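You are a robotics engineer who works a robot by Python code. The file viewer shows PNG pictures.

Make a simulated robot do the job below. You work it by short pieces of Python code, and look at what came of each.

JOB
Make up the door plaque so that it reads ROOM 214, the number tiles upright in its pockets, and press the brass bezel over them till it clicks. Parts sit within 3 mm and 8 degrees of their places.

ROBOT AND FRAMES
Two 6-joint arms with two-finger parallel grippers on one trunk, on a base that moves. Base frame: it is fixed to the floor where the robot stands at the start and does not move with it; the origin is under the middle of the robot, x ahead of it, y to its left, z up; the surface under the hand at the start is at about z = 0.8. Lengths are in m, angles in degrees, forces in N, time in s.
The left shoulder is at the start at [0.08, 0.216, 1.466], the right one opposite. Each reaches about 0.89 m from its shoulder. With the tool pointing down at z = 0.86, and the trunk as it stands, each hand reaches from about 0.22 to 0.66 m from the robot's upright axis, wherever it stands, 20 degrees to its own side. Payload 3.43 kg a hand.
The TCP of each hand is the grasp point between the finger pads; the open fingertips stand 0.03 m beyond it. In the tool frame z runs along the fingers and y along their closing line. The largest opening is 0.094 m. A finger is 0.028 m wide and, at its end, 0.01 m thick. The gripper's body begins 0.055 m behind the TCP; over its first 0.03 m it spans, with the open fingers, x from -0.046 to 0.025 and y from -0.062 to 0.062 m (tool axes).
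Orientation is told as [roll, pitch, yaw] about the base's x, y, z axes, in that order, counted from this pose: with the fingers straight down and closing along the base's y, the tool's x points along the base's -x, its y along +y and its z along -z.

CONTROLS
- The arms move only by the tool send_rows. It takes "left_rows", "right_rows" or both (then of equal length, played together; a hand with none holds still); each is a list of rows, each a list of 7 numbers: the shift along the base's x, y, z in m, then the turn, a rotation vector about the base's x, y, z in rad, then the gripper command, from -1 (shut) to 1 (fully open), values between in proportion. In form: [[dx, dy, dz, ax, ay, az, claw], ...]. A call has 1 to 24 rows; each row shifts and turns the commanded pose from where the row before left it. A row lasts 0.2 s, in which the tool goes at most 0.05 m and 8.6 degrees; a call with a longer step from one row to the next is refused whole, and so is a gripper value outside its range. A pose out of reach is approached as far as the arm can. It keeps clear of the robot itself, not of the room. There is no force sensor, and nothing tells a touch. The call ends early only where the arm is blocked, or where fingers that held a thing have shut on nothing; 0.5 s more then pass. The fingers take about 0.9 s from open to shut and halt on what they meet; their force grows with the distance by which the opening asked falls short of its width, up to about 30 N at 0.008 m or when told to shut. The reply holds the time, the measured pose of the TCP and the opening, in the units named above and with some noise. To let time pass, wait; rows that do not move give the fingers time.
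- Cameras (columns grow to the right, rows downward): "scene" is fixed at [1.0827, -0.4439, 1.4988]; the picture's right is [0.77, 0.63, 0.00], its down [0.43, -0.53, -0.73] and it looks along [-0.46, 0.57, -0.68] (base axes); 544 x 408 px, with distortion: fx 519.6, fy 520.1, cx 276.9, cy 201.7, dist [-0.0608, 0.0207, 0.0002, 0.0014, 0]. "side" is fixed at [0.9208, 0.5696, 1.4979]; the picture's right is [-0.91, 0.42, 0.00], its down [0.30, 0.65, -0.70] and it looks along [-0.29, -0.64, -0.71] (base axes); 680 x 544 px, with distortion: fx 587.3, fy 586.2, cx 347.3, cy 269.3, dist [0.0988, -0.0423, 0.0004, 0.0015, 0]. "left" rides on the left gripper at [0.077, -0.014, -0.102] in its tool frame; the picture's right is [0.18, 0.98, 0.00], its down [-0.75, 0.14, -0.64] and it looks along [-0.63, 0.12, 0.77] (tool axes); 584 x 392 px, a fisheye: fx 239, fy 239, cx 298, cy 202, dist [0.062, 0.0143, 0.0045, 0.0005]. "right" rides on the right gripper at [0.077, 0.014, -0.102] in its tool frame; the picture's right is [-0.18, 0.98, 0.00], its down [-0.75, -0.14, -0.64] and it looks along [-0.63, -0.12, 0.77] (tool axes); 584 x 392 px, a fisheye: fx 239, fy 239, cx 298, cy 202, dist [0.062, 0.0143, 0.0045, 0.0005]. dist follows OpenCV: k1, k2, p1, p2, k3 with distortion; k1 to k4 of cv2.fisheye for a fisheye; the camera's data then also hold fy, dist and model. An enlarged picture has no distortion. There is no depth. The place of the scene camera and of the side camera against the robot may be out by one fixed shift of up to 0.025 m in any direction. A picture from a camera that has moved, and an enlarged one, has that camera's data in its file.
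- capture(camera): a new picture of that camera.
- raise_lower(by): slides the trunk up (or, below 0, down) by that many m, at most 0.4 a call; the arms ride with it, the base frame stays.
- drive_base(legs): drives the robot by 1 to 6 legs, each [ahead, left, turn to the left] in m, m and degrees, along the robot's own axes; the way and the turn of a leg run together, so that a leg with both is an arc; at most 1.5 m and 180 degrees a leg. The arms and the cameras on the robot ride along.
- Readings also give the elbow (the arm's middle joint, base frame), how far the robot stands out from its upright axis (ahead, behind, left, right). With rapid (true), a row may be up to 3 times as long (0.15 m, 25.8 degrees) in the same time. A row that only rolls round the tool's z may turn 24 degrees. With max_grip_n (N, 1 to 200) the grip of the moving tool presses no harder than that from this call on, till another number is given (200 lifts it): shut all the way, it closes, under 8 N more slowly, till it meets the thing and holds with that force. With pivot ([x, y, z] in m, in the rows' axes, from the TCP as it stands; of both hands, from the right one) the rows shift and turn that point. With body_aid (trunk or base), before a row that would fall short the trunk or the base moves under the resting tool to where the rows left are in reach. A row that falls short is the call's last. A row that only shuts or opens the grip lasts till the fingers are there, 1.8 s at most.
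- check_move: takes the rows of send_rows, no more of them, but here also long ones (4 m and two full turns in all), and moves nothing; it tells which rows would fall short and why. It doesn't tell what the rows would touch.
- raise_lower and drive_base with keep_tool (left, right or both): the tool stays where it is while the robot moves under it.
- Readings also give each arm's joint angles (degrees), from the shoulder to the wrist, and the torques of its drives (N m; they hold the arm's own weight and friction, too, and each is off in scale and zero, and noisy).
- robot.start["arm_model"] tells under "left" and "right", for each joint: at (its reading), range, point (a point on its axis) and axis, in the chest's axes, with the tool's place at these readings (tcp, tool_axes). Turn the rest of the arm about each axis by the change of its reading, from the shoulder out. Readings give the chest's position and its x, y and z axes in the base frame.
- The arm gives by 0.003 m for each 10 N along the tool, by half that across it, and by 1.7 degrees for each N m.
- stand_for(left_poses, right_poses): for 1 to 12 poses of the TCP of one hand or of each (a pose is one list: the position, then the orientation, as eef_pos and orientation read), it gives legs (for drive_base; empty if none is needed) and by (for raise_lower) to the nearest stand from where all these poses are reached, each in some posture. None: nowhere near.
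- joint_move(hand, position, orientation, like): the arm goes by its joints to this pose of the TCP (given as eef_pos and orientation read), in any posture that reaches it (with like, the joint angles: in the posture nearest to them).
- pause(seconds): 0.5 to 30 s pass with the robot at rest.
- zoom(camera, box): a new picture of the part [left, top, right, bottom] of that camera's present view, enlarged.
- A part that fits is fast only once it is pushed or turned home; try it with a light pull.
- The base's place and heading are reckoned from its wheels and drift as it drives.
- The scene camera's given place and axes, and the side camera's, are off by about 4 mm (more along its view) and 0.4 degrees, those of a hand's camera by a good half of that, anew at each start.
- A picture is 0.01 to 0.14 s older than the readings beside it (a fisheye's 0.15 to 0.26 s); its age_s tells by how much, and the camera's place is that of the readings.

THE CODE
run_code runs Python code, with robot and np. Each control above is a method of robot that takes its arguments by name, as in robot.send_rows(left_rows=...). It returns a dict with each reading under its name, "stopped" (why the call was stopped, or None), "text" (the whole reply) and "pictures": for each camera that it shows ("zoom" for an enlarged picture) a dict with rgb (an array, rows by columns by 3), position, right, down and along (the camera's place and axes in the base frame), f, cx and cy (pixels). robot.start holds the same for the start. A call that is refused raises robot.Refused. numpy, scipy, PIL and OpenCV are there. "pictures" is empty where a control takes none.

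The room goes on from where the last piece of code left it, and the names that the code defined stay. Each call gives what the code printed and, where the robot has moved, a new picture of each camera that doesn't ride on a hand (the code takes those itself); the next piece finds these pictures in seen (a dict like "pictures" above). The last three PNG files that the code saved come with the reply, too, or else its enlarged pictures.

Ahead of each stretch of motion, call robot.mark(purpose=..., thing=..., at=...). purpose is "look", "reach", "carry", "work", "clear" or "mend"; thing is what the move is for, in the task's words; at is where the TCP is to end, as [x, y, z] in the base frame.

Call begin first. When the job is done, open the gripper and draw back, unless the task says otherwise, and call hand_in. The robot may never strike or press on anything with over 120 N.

Request:
begin()

```text
The code runs in /workdir/runs/start0.
t: 0.0
left_eef_pos: [0.5292, 0.2493, 1.0219]
left_orientation: [0.0, 0.0, 0.0]
left_finger_gap: 0.0939
left_joint angles: [4.1, 17.7, 0.0, 96.2, 0.0, -113.9, -4.1]
left_joint torques: [0.62, 11.76, 0.95, 9.28, -0.29, 0.01, -0.01]
left_elbow: [0.223, 0.2269, 1.1312]
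right_eef_pos: [0.6098, -0.2533, 1.0596]
right_orientation: [0.0, 0.0, -0.1]
right_finger_gap: 0.094
right_joint angles: [4.1, 32.0, 0.0, 80.5, 0.0, -112.5, -4.1]
right_joint torques: [-0.69, 16.17, -0.59, 7.3, -0.01, 0.15, -0.02]
right_elbow: [0.2992, -0.2318, 1.1764]
trunk travel left (down, up): [-0.797, 0.043]
robot x, y, heading: [0.0001, 0.0048, -0.1]
stands out: [0.656, 0.332, 0.31, 0.316]
chest position: [-0.0001, -0.0004, 1.4662]
chest axes: [[1.0, 0.0, -0.0003], [0.0, 1.0, 0.0], [0.0003, 0.0, 1.0]]
at 0 s; pictures: scene, side
```

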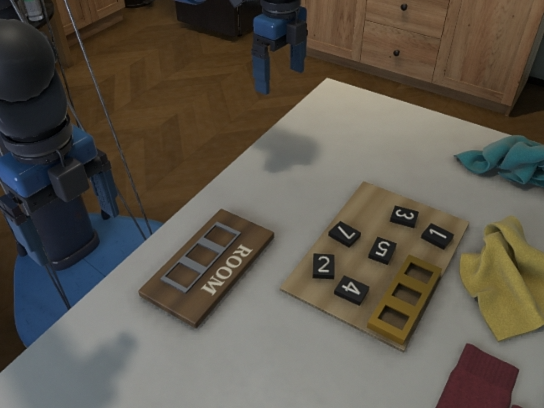

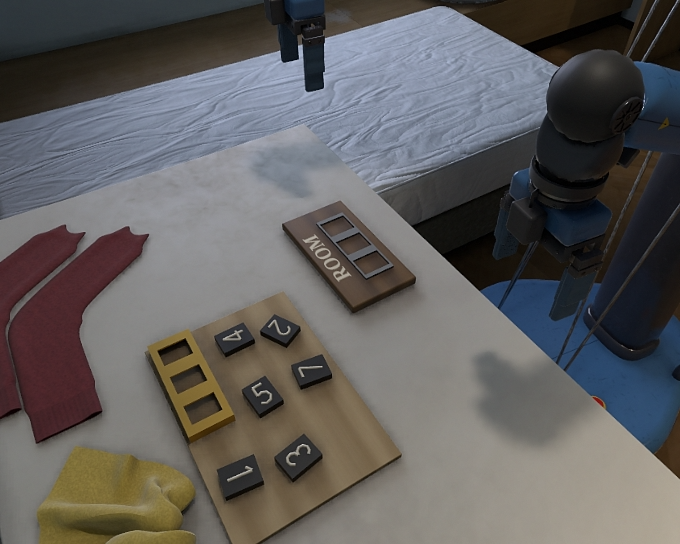

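```python
from PIL import Image
import cv2
print(robot.start.keys())
print(robot.start['text'])
for k,v in robot.start['pictures'].items():
    print(k,{a:b for a,b in v.items() if a!='rgb'})
z1=robot.zoom(camera='scene',box=[130,195,290,335])
z2=robot.zoom(camera='side',box=[270,190,430,320])
z3=robot.zoom(camera='side',box=[135,295,345,515])
for i,z in enumerate([z1,z2,z3]):
    p=z['pictures']['zoom']; print(p['rgb'].shape,{a:b for a,b in p.items() if a!='rgb'})
    Image.fromarray(p['rgb']).save(f'z{i}.png')
```

```text
dict_keys(['stopped', 'text', 't', 'left_eef_pos', 'left_orientation', 'left_finger_gap', 'left_joint angles', 'left_joint torques', 'left_elbow', 'right_eef_pos', 'right_orientation', 'right_finger_gap', 'right_joint angles', 'right_joint torques', 'right_elbow', 'trunk travel left (down, up)', 'robot x, y, heading', 'stands out', 'chest position', 'chest axes', 'pictures', 'arm_model'])
t: 0.0
left_eef_pos: [0.5292, 0.2493, 1.0219]
left_orientation: [0.0, 0.0, 0.0]
left_finger_gap: 0.0939
left_joint angles: [4.1, 17.7, 0.0, 96.2, 0.0, -113.9, -4.1]
left_joint torques: [0.62, 11.76, 0.95, 9.28, -0.29, 0.01, -0.01]
left_elbow: [0.223, 0.2269, 1.1312]
right_eef_pos: [0.6098, -0.2533, 1.0596]
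right_orientation: [0.0, 0.0, -0.1]
right_finger_gap: 0.094
right_joint angles: [4.1, 32.0, 0.0, 80.5, 0.0, -112.5, -4.1]
right_joint torques: [-0.69, 16.17, -0.59, 7.3, -0.01, 0.15, -0.02]
right_elbow: [0.2992, -0.2318, 1.1764]
trunk travel left (down, up): [-0.797, 0.043]
robot x, y, heading: [0.0001, 0.0048, -0.1]
stands out: [0.656, 0.332, 0.31, 0.316]
chest position: [-0.0001, -0.0004, 1.4662]
chest axes: [[1.0, 0.0, -0.0003], [0.0, 1.0, 0.0], [0.0003, 0.0, 1.0]]
scene {'position': array([ 1.0827, -0.4439,  1.4988]), 'right': array([0.7735, 0.6337, 0.    ]), 'down': array([ 0.4309, -0.526 , -0.7333]), 'along': array([-0.4647,  0.5672, -0.68  ]), 'f': 519.6, 'cx': 276.9, 'cy': 201.7, 'fy': 520.1, 'dist': array([-0.0608,  0.0207,  0.0002,  0.0014,  0.    ]), 'model': 'radial', 'age_s': 0.035}
right {'position': array([ 0.5335, -0.2395,  1.1609]), 'right': array([0.1838, 0.9829, 0.0015]), 'down': array([ 0.7533, -0.1418,  0.6423]), 'along': array([ 0.6315, -0.1169, -0.7665]), 'f': 239.0, 'cx': 298.0, 'cy': 202.0, 'fy': 239.0, 'dist': array([0.062 , 0.0143, 0.0045, 0.0005]), 'model': 'fisheye', 'age_s': 0.182}
left {'position': array([0.4515, 0.2332, 1.1231]), 'right': array([-0.1839,  0.9829, -0.0012]), 'down': array([0.7541, 0.1418, 0.6412]), 'along': array([ 0.6305,  0.117 , -0.7674]), 'f': 239.0, 'cx': 298.0, 'cy': 202.0, 'fy': 239.0, 'dist': array([0.062 , 0.0143, 0.0045, 0.0005]), 'model': 'fisheye', 'age_s': 0.17}
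side {'position': array([0.9208, 0.5696, 1.4979]), 'right': array([-0.9075,  0.42  ,  0.    ]), 'down': array([ 0.2998,  0.6478, -0.7003]), 'along': array([-0.2941, -0.6355, -0.7139]), 'f': 587.3, 'cx': 347.3, 'cy': 269.3, 'fy': 586.2, 'dist': array([ 0.0988, -0.0423,  0.0004,  0.0015,  0.    ]), 'model': 'radial', 'age_s': 0.037}
(410, 544, 3) {'position': array([ 1.0827, -0.4439,  1.4988]), 'right': array([0.7735, 0.6337, 0.    ]), 'down': array([ 0.4309, -0.526 , -0.7333]), 'along': array([-0.4647,  0.5672, -0.68  ]), 'f': 1507.8, 'cx': 468.1, 'cy': 19.4, 'age_s': 0.035}
(545, 680, 3) {'position': array([0.9208, 0.5696, 1.4979]), 'right': array([-0.9075,  0.42  ,  0.    ]), 'down': array([ 0.2998,  0.6478, -0.7003]), 'along': array([-0.2941, -0.6355, -0.7139]), 'f': 2461.6, 'cx': 328.8, 'cy': 332.4, 'age_s': 0.037}
(545, 680, 3) {'position': array([0.9208, 0.5696, 1.4979]), 'right': array([-0.9075,  0.42  ,  0.    ]), 'down': array([ 0.2998,  0.6478, -0.7003]), 'along': array([-0.2941, -0.6355, -0.7139]), 'f': 1476.9, 'cx': 607.0, 'cy': -64.1, 'age_s': 0.037}
at 0 s; pictures: z0.png, z1.png, z2.png
```

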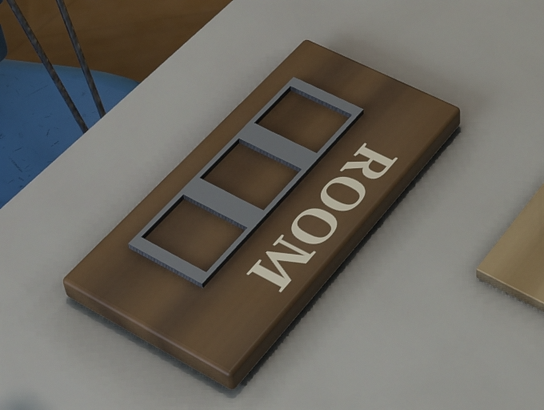

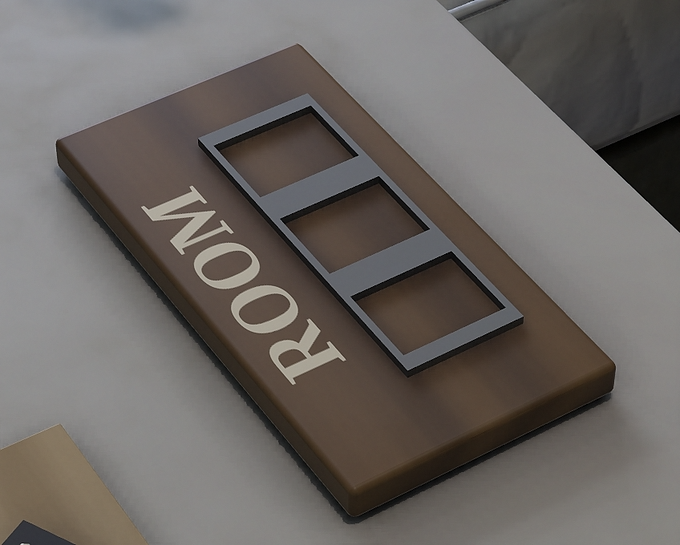

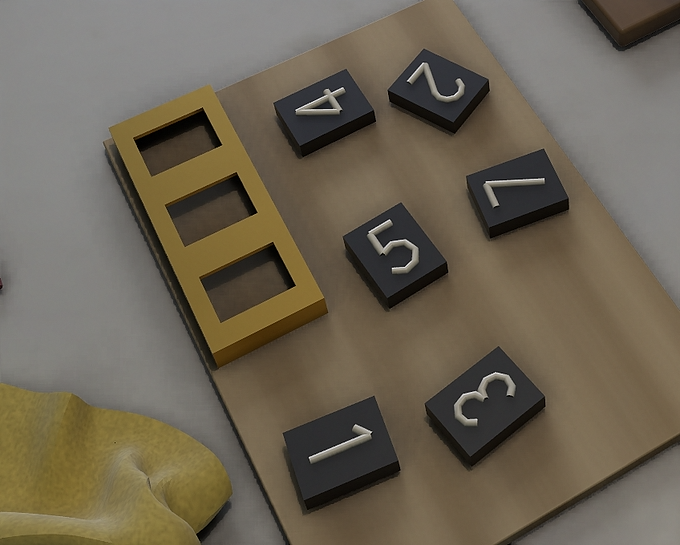

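```python
Z={'sc_pl':z1['pictures']['zoom'],'sd_pl':z2['pictures']['zoom'],'sd_ti':z3['pictures']['zoom']}
Z['sc_ti']=robot.zoom(camera='scene',box=[295,195,475,355])['pictures']['zoom']
Image.fromarray(Z['sc_ti']['rgb']).resize((1088,820),Image.LANCZOS).save('z0.png')
for c in ['left','right']:
    Z[c+'0']=robot.capture(camera=c)['pictures'][c]
    Image.fromarray(Z[c+'0']['rgb']).resize((1168,784),Image.LANCZOS).save(c+'.png')
print(Z['sc_ti']['rgb'].shape)
print(robot.start['arm_model'])
```

```text
(410, 544, 3)
{'left': {'at': [4.14, 17.65, 0.0, 96.2, 0.0, -113.85, -4.14], 'range': [[-107.0, 107.0], [-66.0, 124.0], [0.0, 0.0], [2.0, 147.0], [-164.0, 164.0], [-115.0, 115.0], [-172.0, 172.0]], 'point': [[0.0796, 0.2156, 0.1021], [0.0796, 0.2156, 0.0002], [0.1125, 0.218, -0.1034], [0.2245, 0.2261, -0.3339], [0.3321, 0.2339, -0.3266], [0.5291, 0.2482, -0.2392], [0.5291, 0.2482, -0.3092]], 'axis': [[-0.0003, 0.0, 1.0], [0.0722, -0.9974, 0.0], [0.0, 0.0, 0.0], [0.0722, -0.9974, 0.0], [-0.9121, -0.066, -0.4046], [0.0722, -0.9974, 0.0], [-0.0002, 0.0, 1.0]], 'slides': [False, False, False, False, False, False, False], 'tcp': [0.5291, 0.2482, -0.4442], 'tool_axes': [[-1.0, 0.0, -0.0002], [0.0, 1.0, 0.0], [0.0002, 0.0, -1.0]]}, 'right': {'at': [4.14, 32.0, 0.0, 80.5, 0.0, -112.49, -4.14], 'range': [[-107.0, 107.0], [-66.0, 124.0], [0.0, 0.0], [2.0, 147.0], [-164.0, 164.0], [-115.0, 115.0], [-172.0, 172.0]], 'point': [[0.0796, -0.2156, 0.1021], [0.0796, -0.2156, 0.0002], [0.1371, -0.2198, -0.092], [0.3025, -0.2317, -0.2875], [0.4103, -0.2395, -0.2827], [0.6093, -0.2539, -0.2], [0.6093, -0.2539, -0.27]], 'axis': [[0.0003, 0.0, -1.0], [-0.0722, -0.9974, 0.0], [0.0, 0.0, 0.0], [-0.0722, -0.9974, 0.0], [0.9214, -0.0667, 0.3829], [-0.0722, -0.9974, 0.0], [0.0004, -0.0001, -1.0]],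 'slides': [False, False, False, False, False, False, False], 'tcp': [0.6093, -0.254, -0.405], 'tool_axes': [[-1.0, 0.0, -0.0004], [0.0, 1.0, -0.0001], [0.0004, -0.0001, -1.0]]}}
at 0 s; pictures: z0.png, left.png, right.png
```

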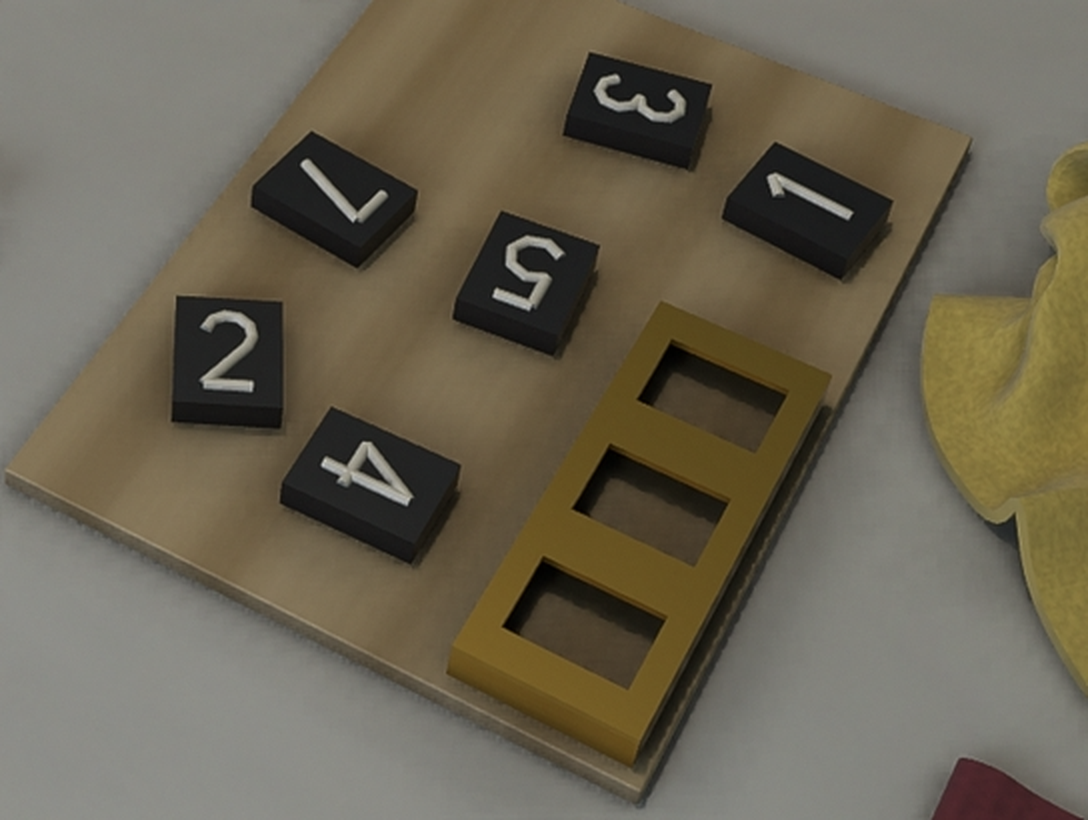

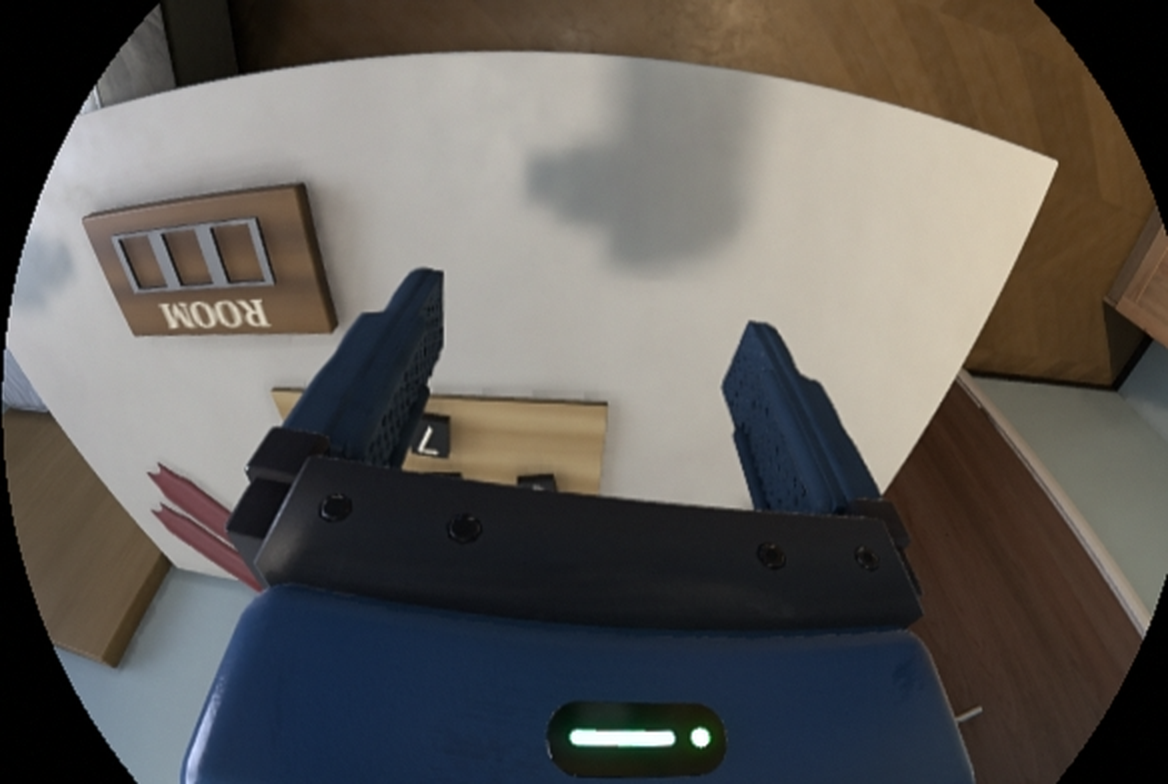

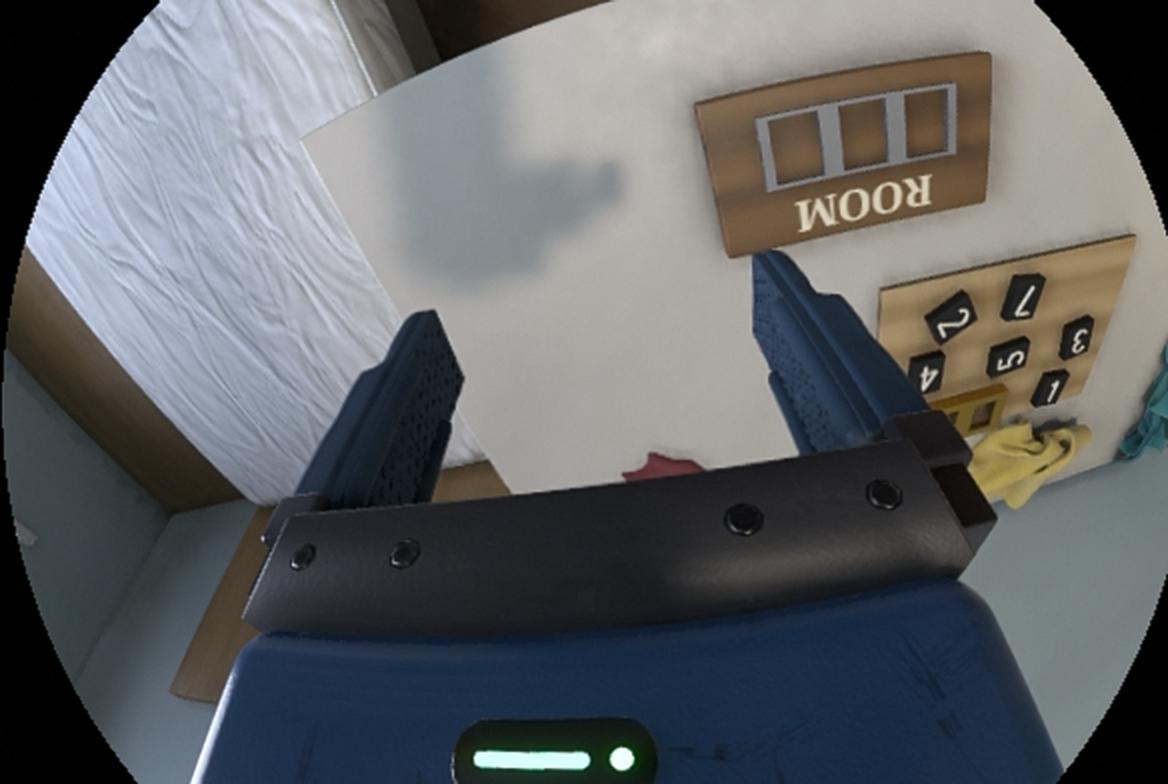

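```python
def ray(p,u,v):
    if 'dist' in p:
        K=np.array([[p['f'],0,p['cx']],[0,p['fy'],p['cy']],[0,0,1.]])
        pt=np.array([[[u,v]]],float)
        x,y=(cv2.fisheye.undistortPoints(pt,K,np.array(p['dist'])) if p['model']=='fisheye' else cv2.undistortPoints(pt,K,np.array(p['dist'])))[0,0]
    else: x,y=(u-p['cx'])/p['f'],(v-p['cy'])/p['f']
    d=x*np.array(p['right'])+y*np.array(p['down'])+np.array(p['along'])
    return np.array(p['position'],float),d/np.linalg.norm(d)
def proj(p,P):
    P=np.atleast_2d(np.array(P,float))
    c=(P-p['position'])@np.array([p['right'],p['down'],p['along']]).T
    if 'dist' in p:
        K=np.array([[p['f'],0,p['cx']],[0,p['fy'],p['cy']],[0,0,1.]])
        if p['model']=='fisheye': return cv2.fisheye.projectPoints(c[None],np.zeros(3),np.zeros(3),K,np.array(p['dist']))[0][0]
        return cv2.projectPoints(c,np.zeros(3),np.zeros(3),K,np.array(p['dist']))[0][:,0]
    return c[:,:2]/c[:,2:]*p['f']+[p['cx'],p['cy']]
def onz(p,u,v,z):
    o,d=ray(p,u,v); return o+d*(z-o[2])/d[2]
def tri(obs):
    A=np.zeros((3,3));b=np.zeros(3);rs=[]
    for p,u,v in obs:
        o,d=ray(p,u,v);M=np.eye(3)-np.outer(d,d);A+=M;b+=M@o;rs.append((M,o))
    X=np.linalg.solve(A,b)
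    return X,[round(float(np.linalg.norm(M@(X-o)))*1000,1) for M,o in rs]
def save(p,name,s=1):
    im=Image.fromarray(p['rgb'] if isinstance(p,dict) else p)
    if s!=1: im=im.resize((int(im.width*s),int(im.height*s)),Image.LANCZOS)
    im.save(name)
def zoom(c,box): return robot.zoom(camera=c,box=[int(round(b)) for b in box])['pictures']['zoom']
np.set_printoptions(precision=4,suppress=True)
# frame corners: near-left(+y), far-left, far-right, near-right
sc=[(294,77),(363,109),(202,283),(128,244)]
sd=[(523,317),(408,371),(198,138),(307,93)]
for a,b in zip(sc,sd): print(tri([(Z['sc_pl'],*a),(Z['sd_pl'],*b)]))
Z['l_pl']=zoom('left',[35,80,175,175]); Z['r_pl']=zoom('right',[340,15,505,135]); Z['r_ti']=zoom('right',[430,110,575,225])
for k in ['l_pl','r_pl','r_ti']:
    save(Z[k],k+'.png',2); print({a:b for a,b in Z[k].items() if a!='rgb'},Z[k]['rgb'].shape)
```

```text
(array([0.5769, 0.0017, 0.8332]), [0.4, 0.4])
(array([0.6288, 0.0086, 0.8331]), [0.2, 0.2])
(array([ 0.6495, -0.1449,  0.8339]), [0.5, 0.5])
(array([ 0.5973, -0.1523,  0.8336]), [0.7, 0.7])
{'position': array([0.4515, 0.2332, 1.1231]), 'right': array([-0.1839,  0.9829, -0.0012]), 'down': array([0.7541, 0.1418, 0.6412]), 'along': array([ 0.6305,  0.117 , -0.7674]), 'f': 479.3, 'cx': 850.5, 'cy': 518.4, 'age_s': 0.17} (584, 584, 3)
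{'position': array([ 0.5335, -0.2395,  1.1609]), 'right': array([0.1838, 0.9829, 0.0015]), 'down': array([ 0.7533, -0.1418,  0.6423]), 'along': array([ 0.6315, -0.1169, -0.7665]), 'f': 504.2, 'cx': -91.4, 'cy': 669.6, 'age_s': 0.182} (584, 584, 3)
{'position': array([ 0.5335, -0.2395,  1.1609]), 'right': array([0.1838, 0.9829, 0.0015]), 'down': array([ 0.7533, -0.1418,  0.6423]), 'along': array([ 0.6315, -0.1169, -0.7665]), 'f': 456.1, 'cx': -275.4, 'cy': 400.7, 'age_s': 0.182} (584, 584, 3)
at 0 s; pictures: l_pl.png, r_pl.png, r_ti.png
```

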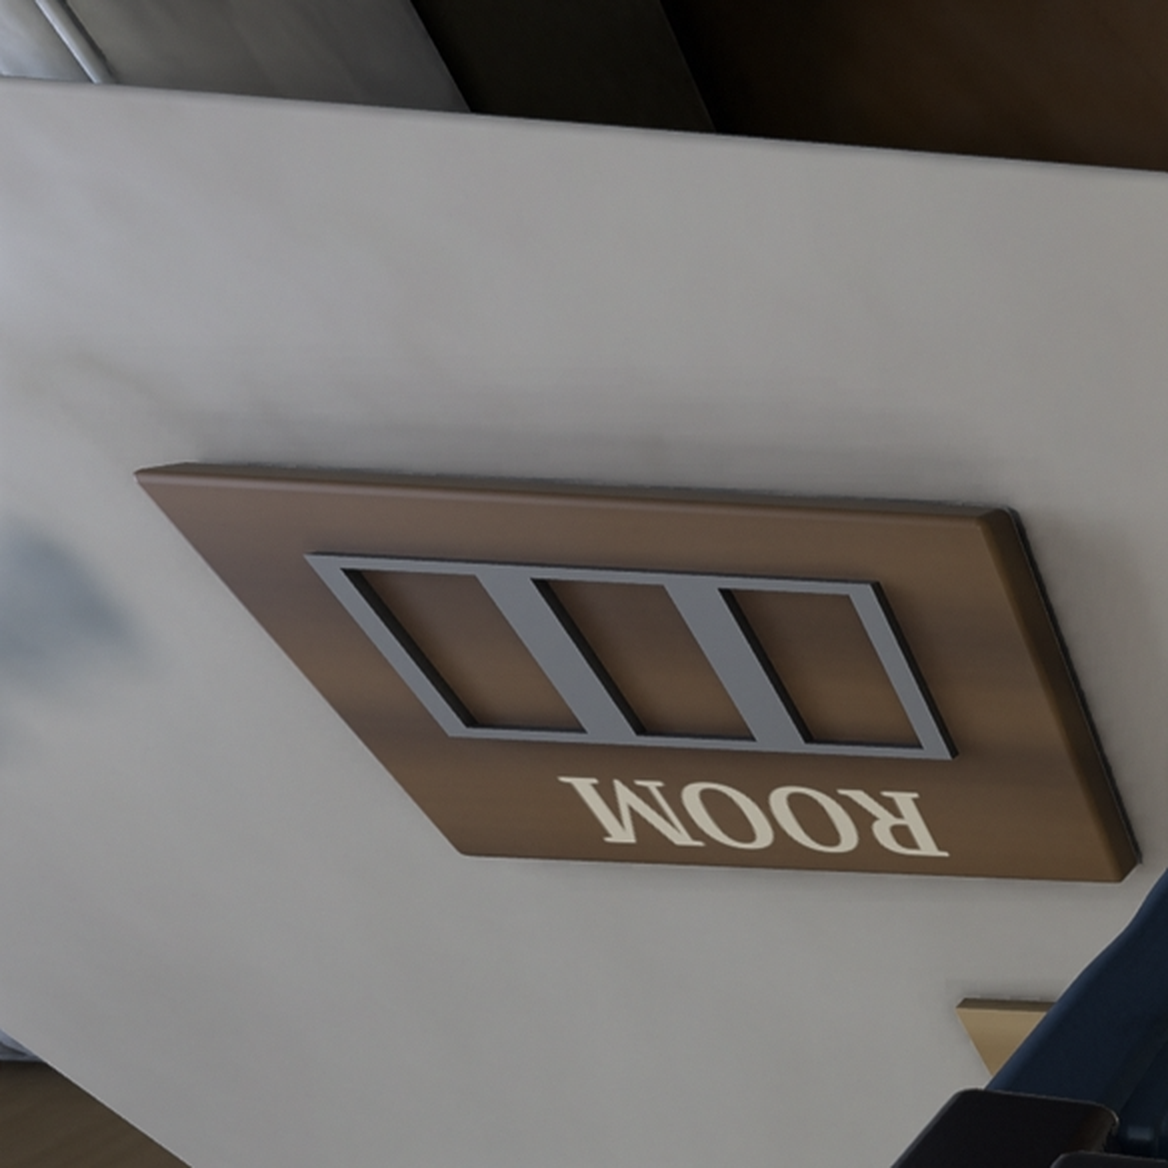

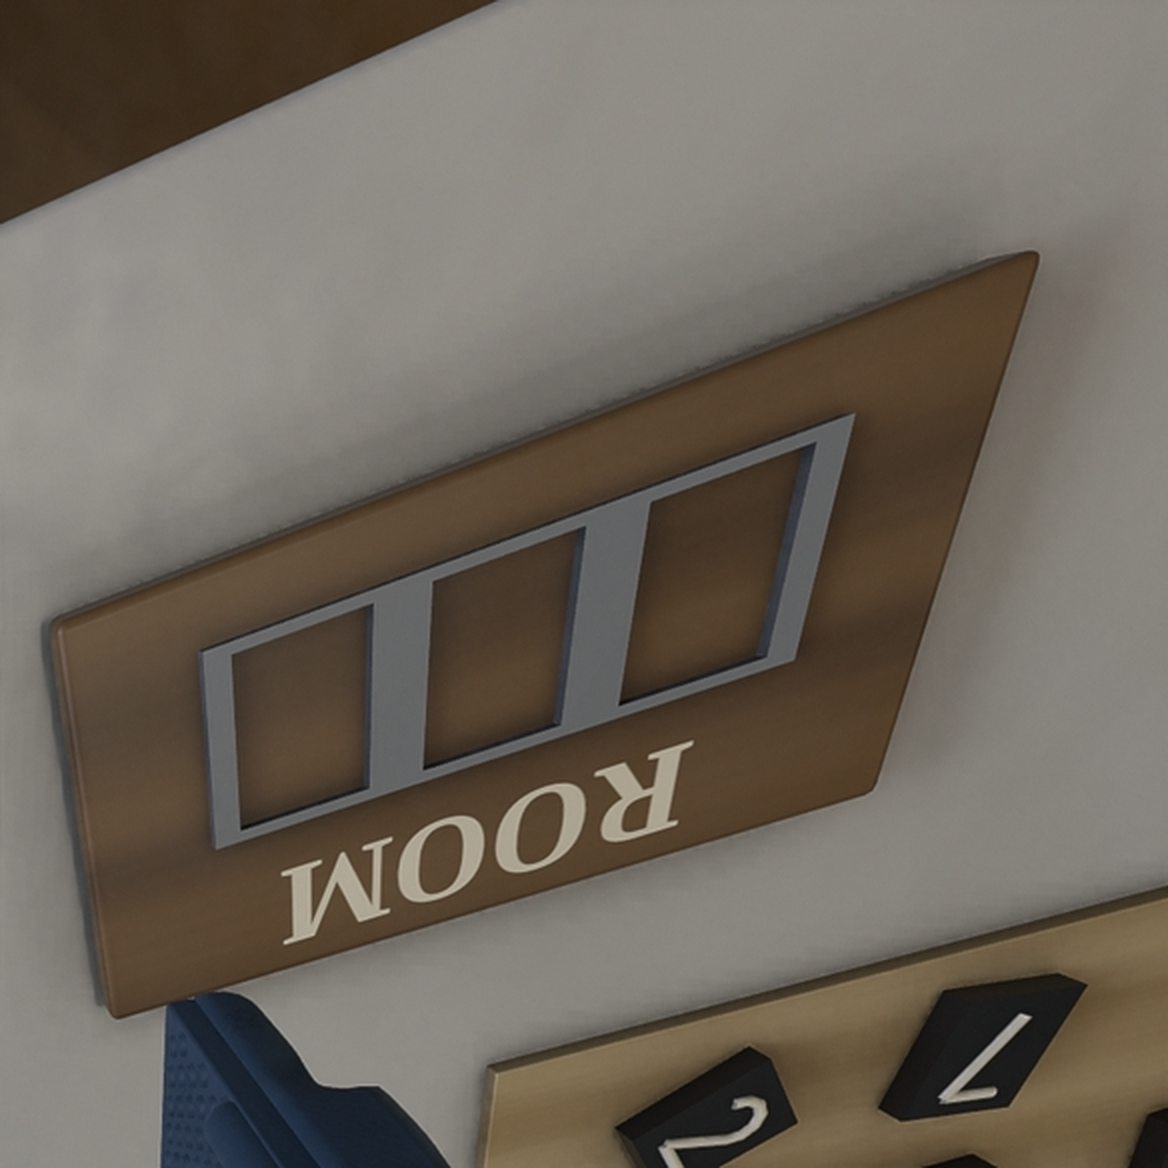

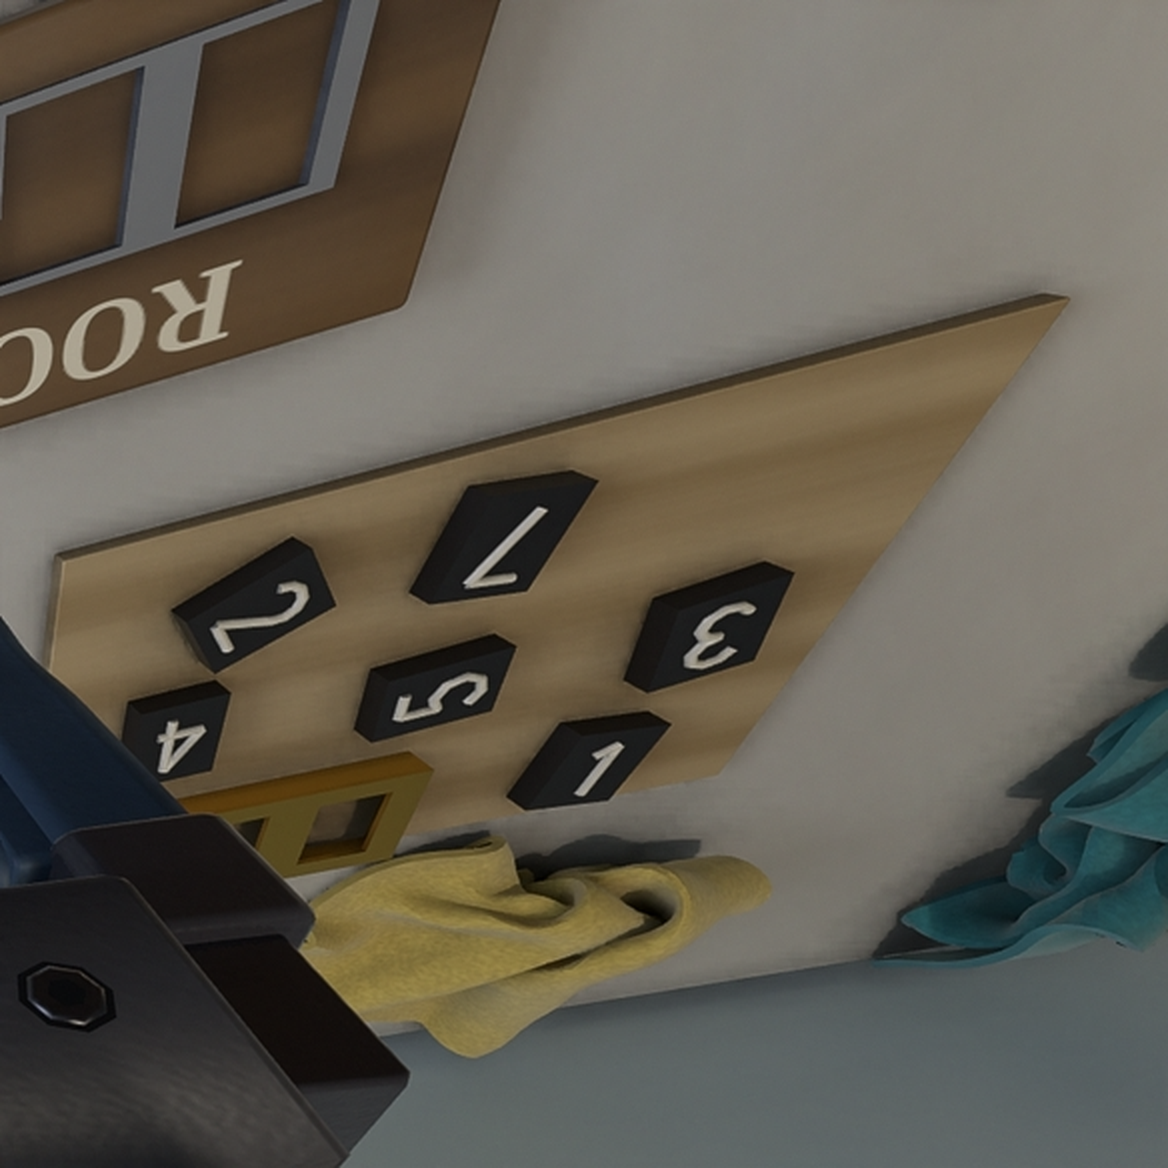

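```python
def h(pt,s=2): return ((pt[0]+.5)/s-.5,(pt[1]+.5)/s-.5)
l=[(872,583),(951,759),(448,736),(304,555)]
r=[(856,413),(795,659),(217,849),(202,651)]
for a,b in zip(l,r): print(tri([(Z['l_pl'],*h(a)),(Z['r_pl'],*h(b))]))
T={'2':([(176,296),(283,298),(281,406),(172,402)],[(489,83),(453,121),(388,89),(425,49)]),
   '4':([(331,407),(461,464),(414,543),(281,483)],[(375,110),(302,145),(274,103),(346,69)]),
   '1':([(776,143),(892,202),(843,259),(724,198)],[(399,458),(306,497),(283,433),(374,396)]),
   'bz':([(661,301),(831,374),(635,740),(450,645)],[(326,297),(218,351),(109,128),(211,85)])}
for k,(a,b) in T.items():
    print(k)
    Ps=[]
    for i,j in zip(a,b):
        X,e=tri([(Z['sc_ti'],*h(i)),(Z['sd_ti'],*j)]);print(X,e);Ps.append(X)
    Ps=np.array(Ps);print('c',Ps.mean(0),np.linalg.norm(Ps-np.roll(Ps,-1,0),axis=1))
Z['sd_fr']=zoom('side',[300,202,413,292]);Z['sd_bz']=zoom('side',[125,325,265,447]);Z['sd_24']=zoom('side',[200,290,313,380])
for k in ['sd_fr','sd_bz','sd_24']: save(Z[k],k+'.png',2)
```

```text
(array([0.5676, 0.0129, 0.8287]), [2.7, 2.7])
(array([0.6196, 0.0195, 0.8294]), [2.8, 2.8])
(array([ 0.6403, -0.1338,  0.8298]), [3.0, 3.0])
(array([ 0.5882, -0.1411,  0.8293]), [3.3, 3.3])
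2
[0.7566 0.0535 0.8292] [0.6, 0.6]
[0.7862 0.0731 0.8326] [0.3, 0.3]
[0.8117 0.0352 0.8316] [0.3, 0.3]
[0.7824 0.0151 0.8303] [0.2, 0.2]
c [0.7842 0.0442 0.8309] [0.0357 0.0457 0.0356 0.0463]
4
[0.8236 0.0459 0.8306] [0.2, 0.2]
[0.8684 0.0525 0.831 ] [0.3, 0.3]
[0.8739 0.0172 0.831 ] [0.1, 0.1]
[0.829  0.0103 0.8307] [0.2, 0.2]
c [0.8487 0.0315 0.8308] [0.0453 0.0358 0.0455 0.036 ]
1
[0.8792 0.2467 0.831 ] [0.3, 0.3]
[0.9241 0.2462 0.8307] [0.1, 0.1]
[0.924  0.2111 0.8302] [1.0, 1.0]
[0.8787 0.2112 0.8302] [0.9, 0.9]
c [0.9015 0.2288 0.8305] [0.0449 0.0351 0.0453 0.0354]
bz
[0.8849 0.1516 0.8336] [0.2, 0.2]
[0.9428 0.1584 0.8337] [0.7, 0.7]
[ 0.9621 -0.0026  0.8333] [0.7, 0.7]
[ 0.9031 -0.0089  0.8332] [0.3, 0.3]
c [0.9232 0.0746 0.8334] [0.0583 0.1621 0.0593 0.1615]
at 0 s; pictures: sd_fr.png, sd_bz.png, sd_24.png
```

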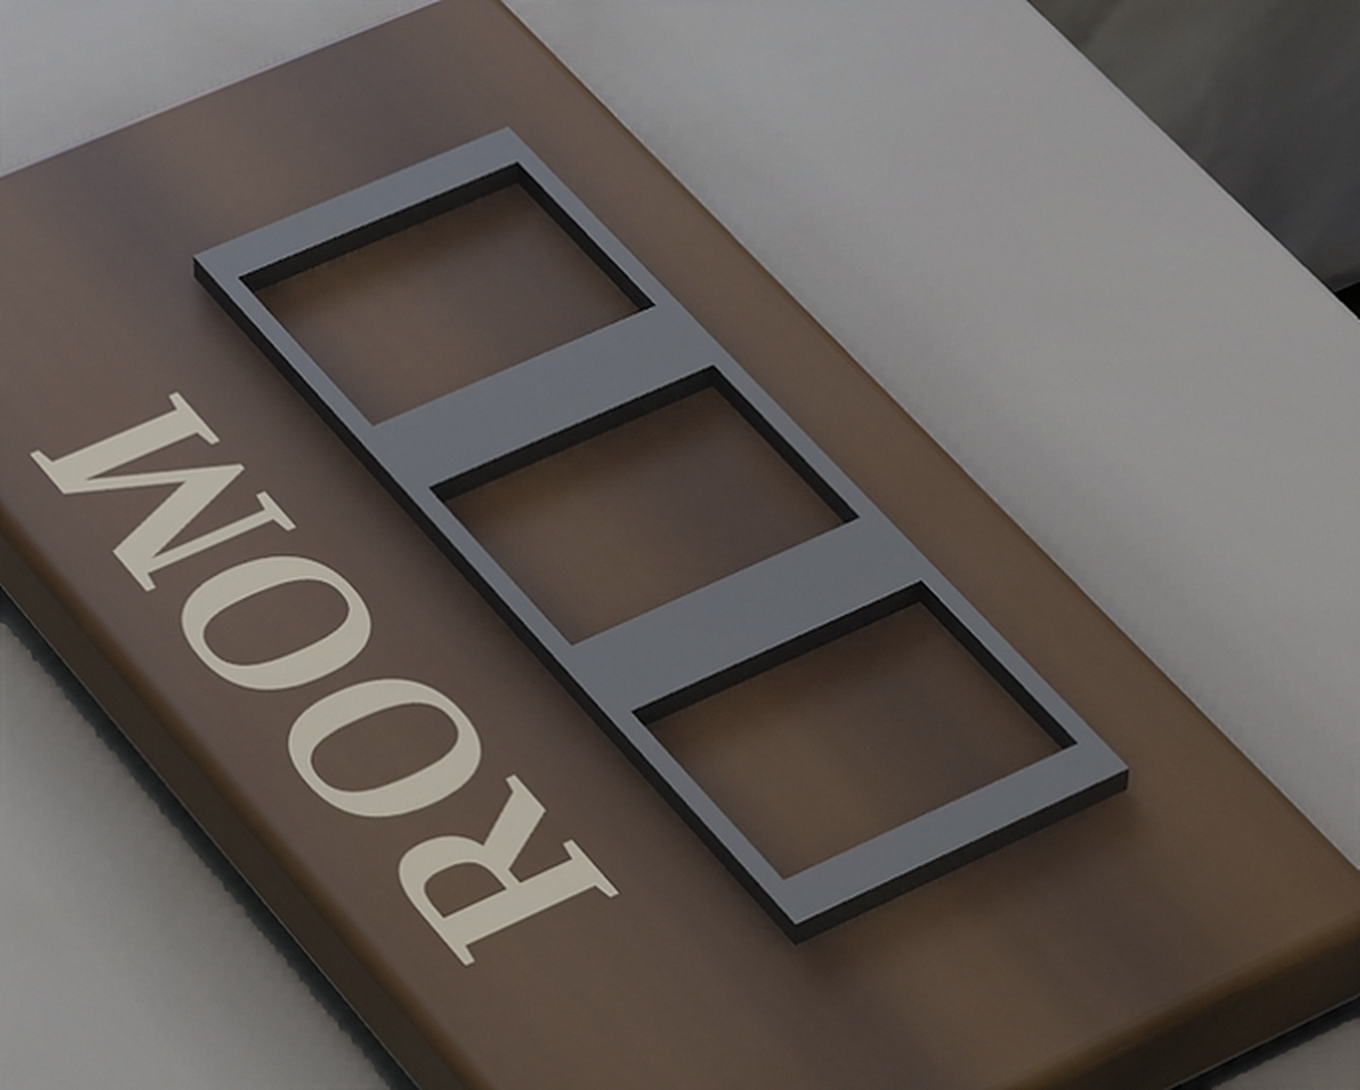

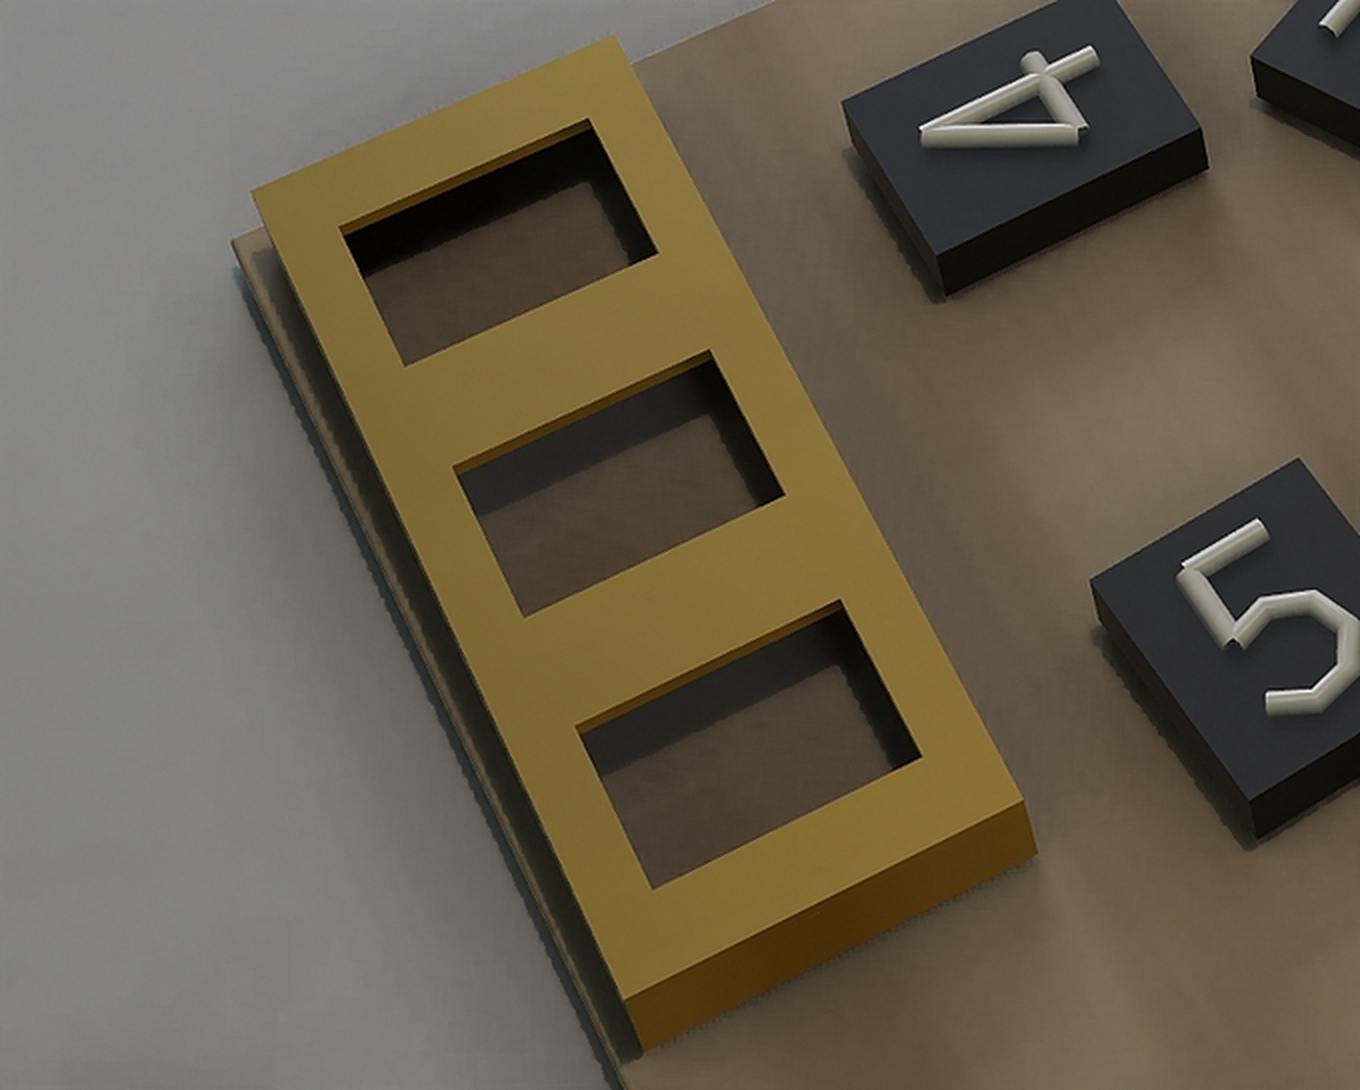

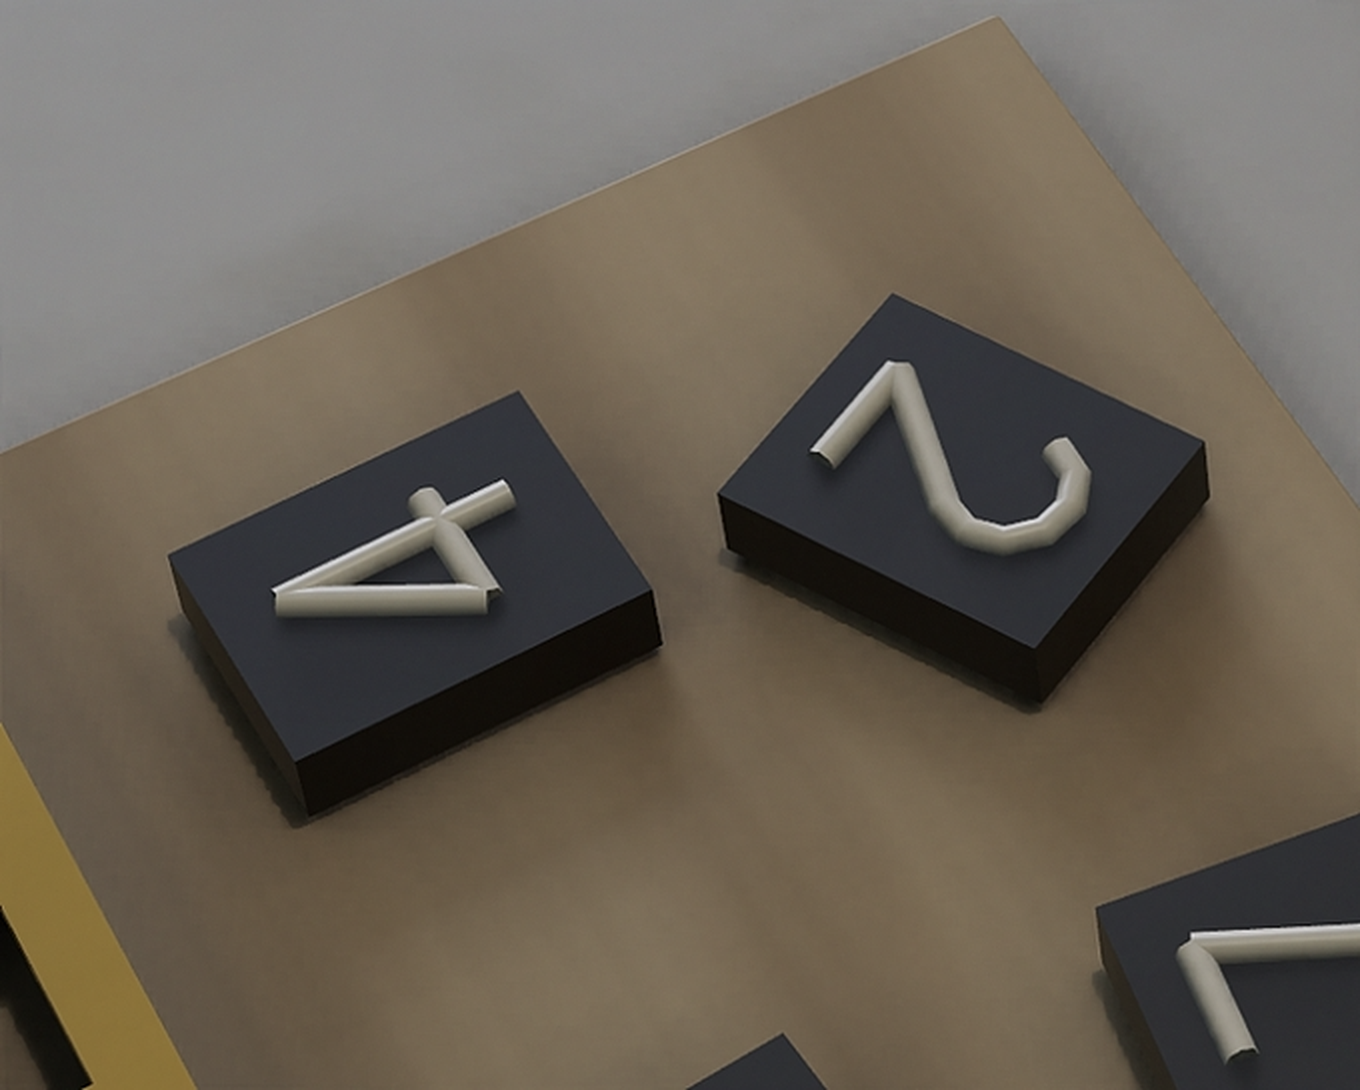

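```python
p=Z['sd_fr']
def quad(p,pts,z,s=2):
    Ps=np.array([onz(p,*h(q,s),z) for q in pts]);d=np.roll(Ps,-1,0)-Ps
    print(' c',Ps.mean(0),'len',np.linalg.norm(d,axis=1)*1000,'ang',np.degrees(np.arctan2(d[:,1],d[:,0])).round(1));return Ps
def height(p,top,bot,z,s=2):
    P=onz(p,*h(top,s),z);hs=np.linspace(0,.03,301)
    uv=proj(p,[P-[0,0,a] for a in hs]);return hs[np.argmin(np.linalg.norm(uv-h(bot,s),axis=1))]
zf=.8334
quad(p,[(1128,769),(796,924),(193,258),(508,126)],zf)
quad(p,[(1078,743),(786,878),(631,712),(921,581)],zf)
quad(p,[(859,517),(574,645),(429,488),(713,365)],zf)
quad(p,[(656,305),(375,425),(239,277),(518,162)],zf)
print('frame h',height(p,(796,924),(797,944),zf))
p=Z['sd_bz']
quad(p,[(1024,799),(625,998),(251,190),(614,35)],zf)
quad(p,[(922,756),(653,889),(575,725),(841,599)],zf)
quad(p,[(785,494),(526,617),(452,466),(710,349)],zf)
quad(p,[(659,253),(407,366),(339,227),(590,118)],zf)
print('bz h',height(p,(1024,799),(1037,853),zf),height(p,(625,998),(644,1052),zf))
p=Z['sd_24']
quad(p,[(652,588),(296,762),(168,555),(519,391)],.8308)
quad(p,[(1204,442),(1034,648),(718,494),(892,293)],.8308)
print('tile h',height(p,(652,588),(662,644),.8308),height(p,(1034,648),(1041,703),.8308))
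S=robot.start['pictures']
print('table',[onz(S['scene'],*q,.812) for q in [(327,78),(150,238),(0,372)]],[onz(S['side'],*q,.812) for q in [(305,125),(680,480)]])
for k,pts in {'5':[(402,203),(447,260),(388,293),(343,236)],'7':[(544,149),(569,196),(487,223),(466,174)],'3':[(499,346),(545,395),(470,452),(425,404)]}.items():
    print(k);quad(Z['sd_ti'],pts,.8308,1)
save(zoom('scene',[0,100,250,408]),'a.png',2);save(zoom('side',[420,130,680,500]),'b.png',2)
```

```text
c [ 0.6127 -0.0721  0.8334] len [ 52.8282 155.1303  53.3927 155.7551] ang [   7.6  -82.5 -171.7   97.3]
 c [ 0.6058 -0.0208  0.8334] len [46.5638 36.7127 46.9891 36.9151] ang [   7.5  -81.8 -172.2   97.6]
 c [ 0.6125 -0.0722  0.8334] len [46.5374 36.9095 46.9207 36.8131] ang [   8.   -82.1 -172.2   97.3]
 c [ 0.6191 -0.1237  0.8334] len [46.6625 36.9915 46.8764 36.8835] ang [   7.8  -82.2 -172.3   97.4]
frame h 0.0036
 c [0.9243 0.0742 0.8334] len [ 59.527  162.0134  59.493  161.8998] ang [   6.5  -83.5 -173.6   96.5]
 c [0.9185 0.1256 0.8334] len [40.5144 30.7236 40.7048 30.4685] ang [   6.7  -83.5 -173.7   96.2]
 c [0.9243 0.0742 0.8334] len [40.3112 30.8393 40.7416 30.4877] ang [   7.   -82.9 -173.5   96.2]
 c [0.9301 0.0229 0.8334] len [40.3422 30.6652 40.8528 30.569 ] ang [   6.7  -83.  -173.5   96. ]
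bz h 0.014599999999999998 0.014899999999999998
 c [0.8492 0.0312 0.8308] len [45.8356 35.892  45.8462 35.6114] ang [   8.5  -81.9 -171.8   98.1]
 c [0.7846 0.0437 0.8308] len [35.7685 45.5199 36.0675 45.8376] ang [  34.7  -55.  -144.8  124.6]
tile h 0.0107 0.010499999999999999
table [array([0.4124, 0.5818, 0.812 ]), array([ 0.4964, -0.092 ,  0.812 ]), array([ 0.5317, -0.4105,  0.812 ])] [array([ 0.5385, -0.4724,  0.812 ]), array([0.4291, 0.4396, 0.812 ])]
5
 c [0.8429 0.1367 0.8308] len [44.3609 34.6679 43.6237 35.7271] ang [ 102.4    9.3  -76.1 -169.4]
7
 c [0.7701 0.1271 0.8308] len [34.2918 46.5332 34.1708 45.3226] ang [ 90.   -3.2 -92.  176.9]
3
 c [0.8313 0.2356 0.8308] len [35.2566 44.9523 33.5618 45.989 ] ang [ 107.3   15.1  -70.9 -162.8]
at 0 s; pictures: a.png, b.png
```

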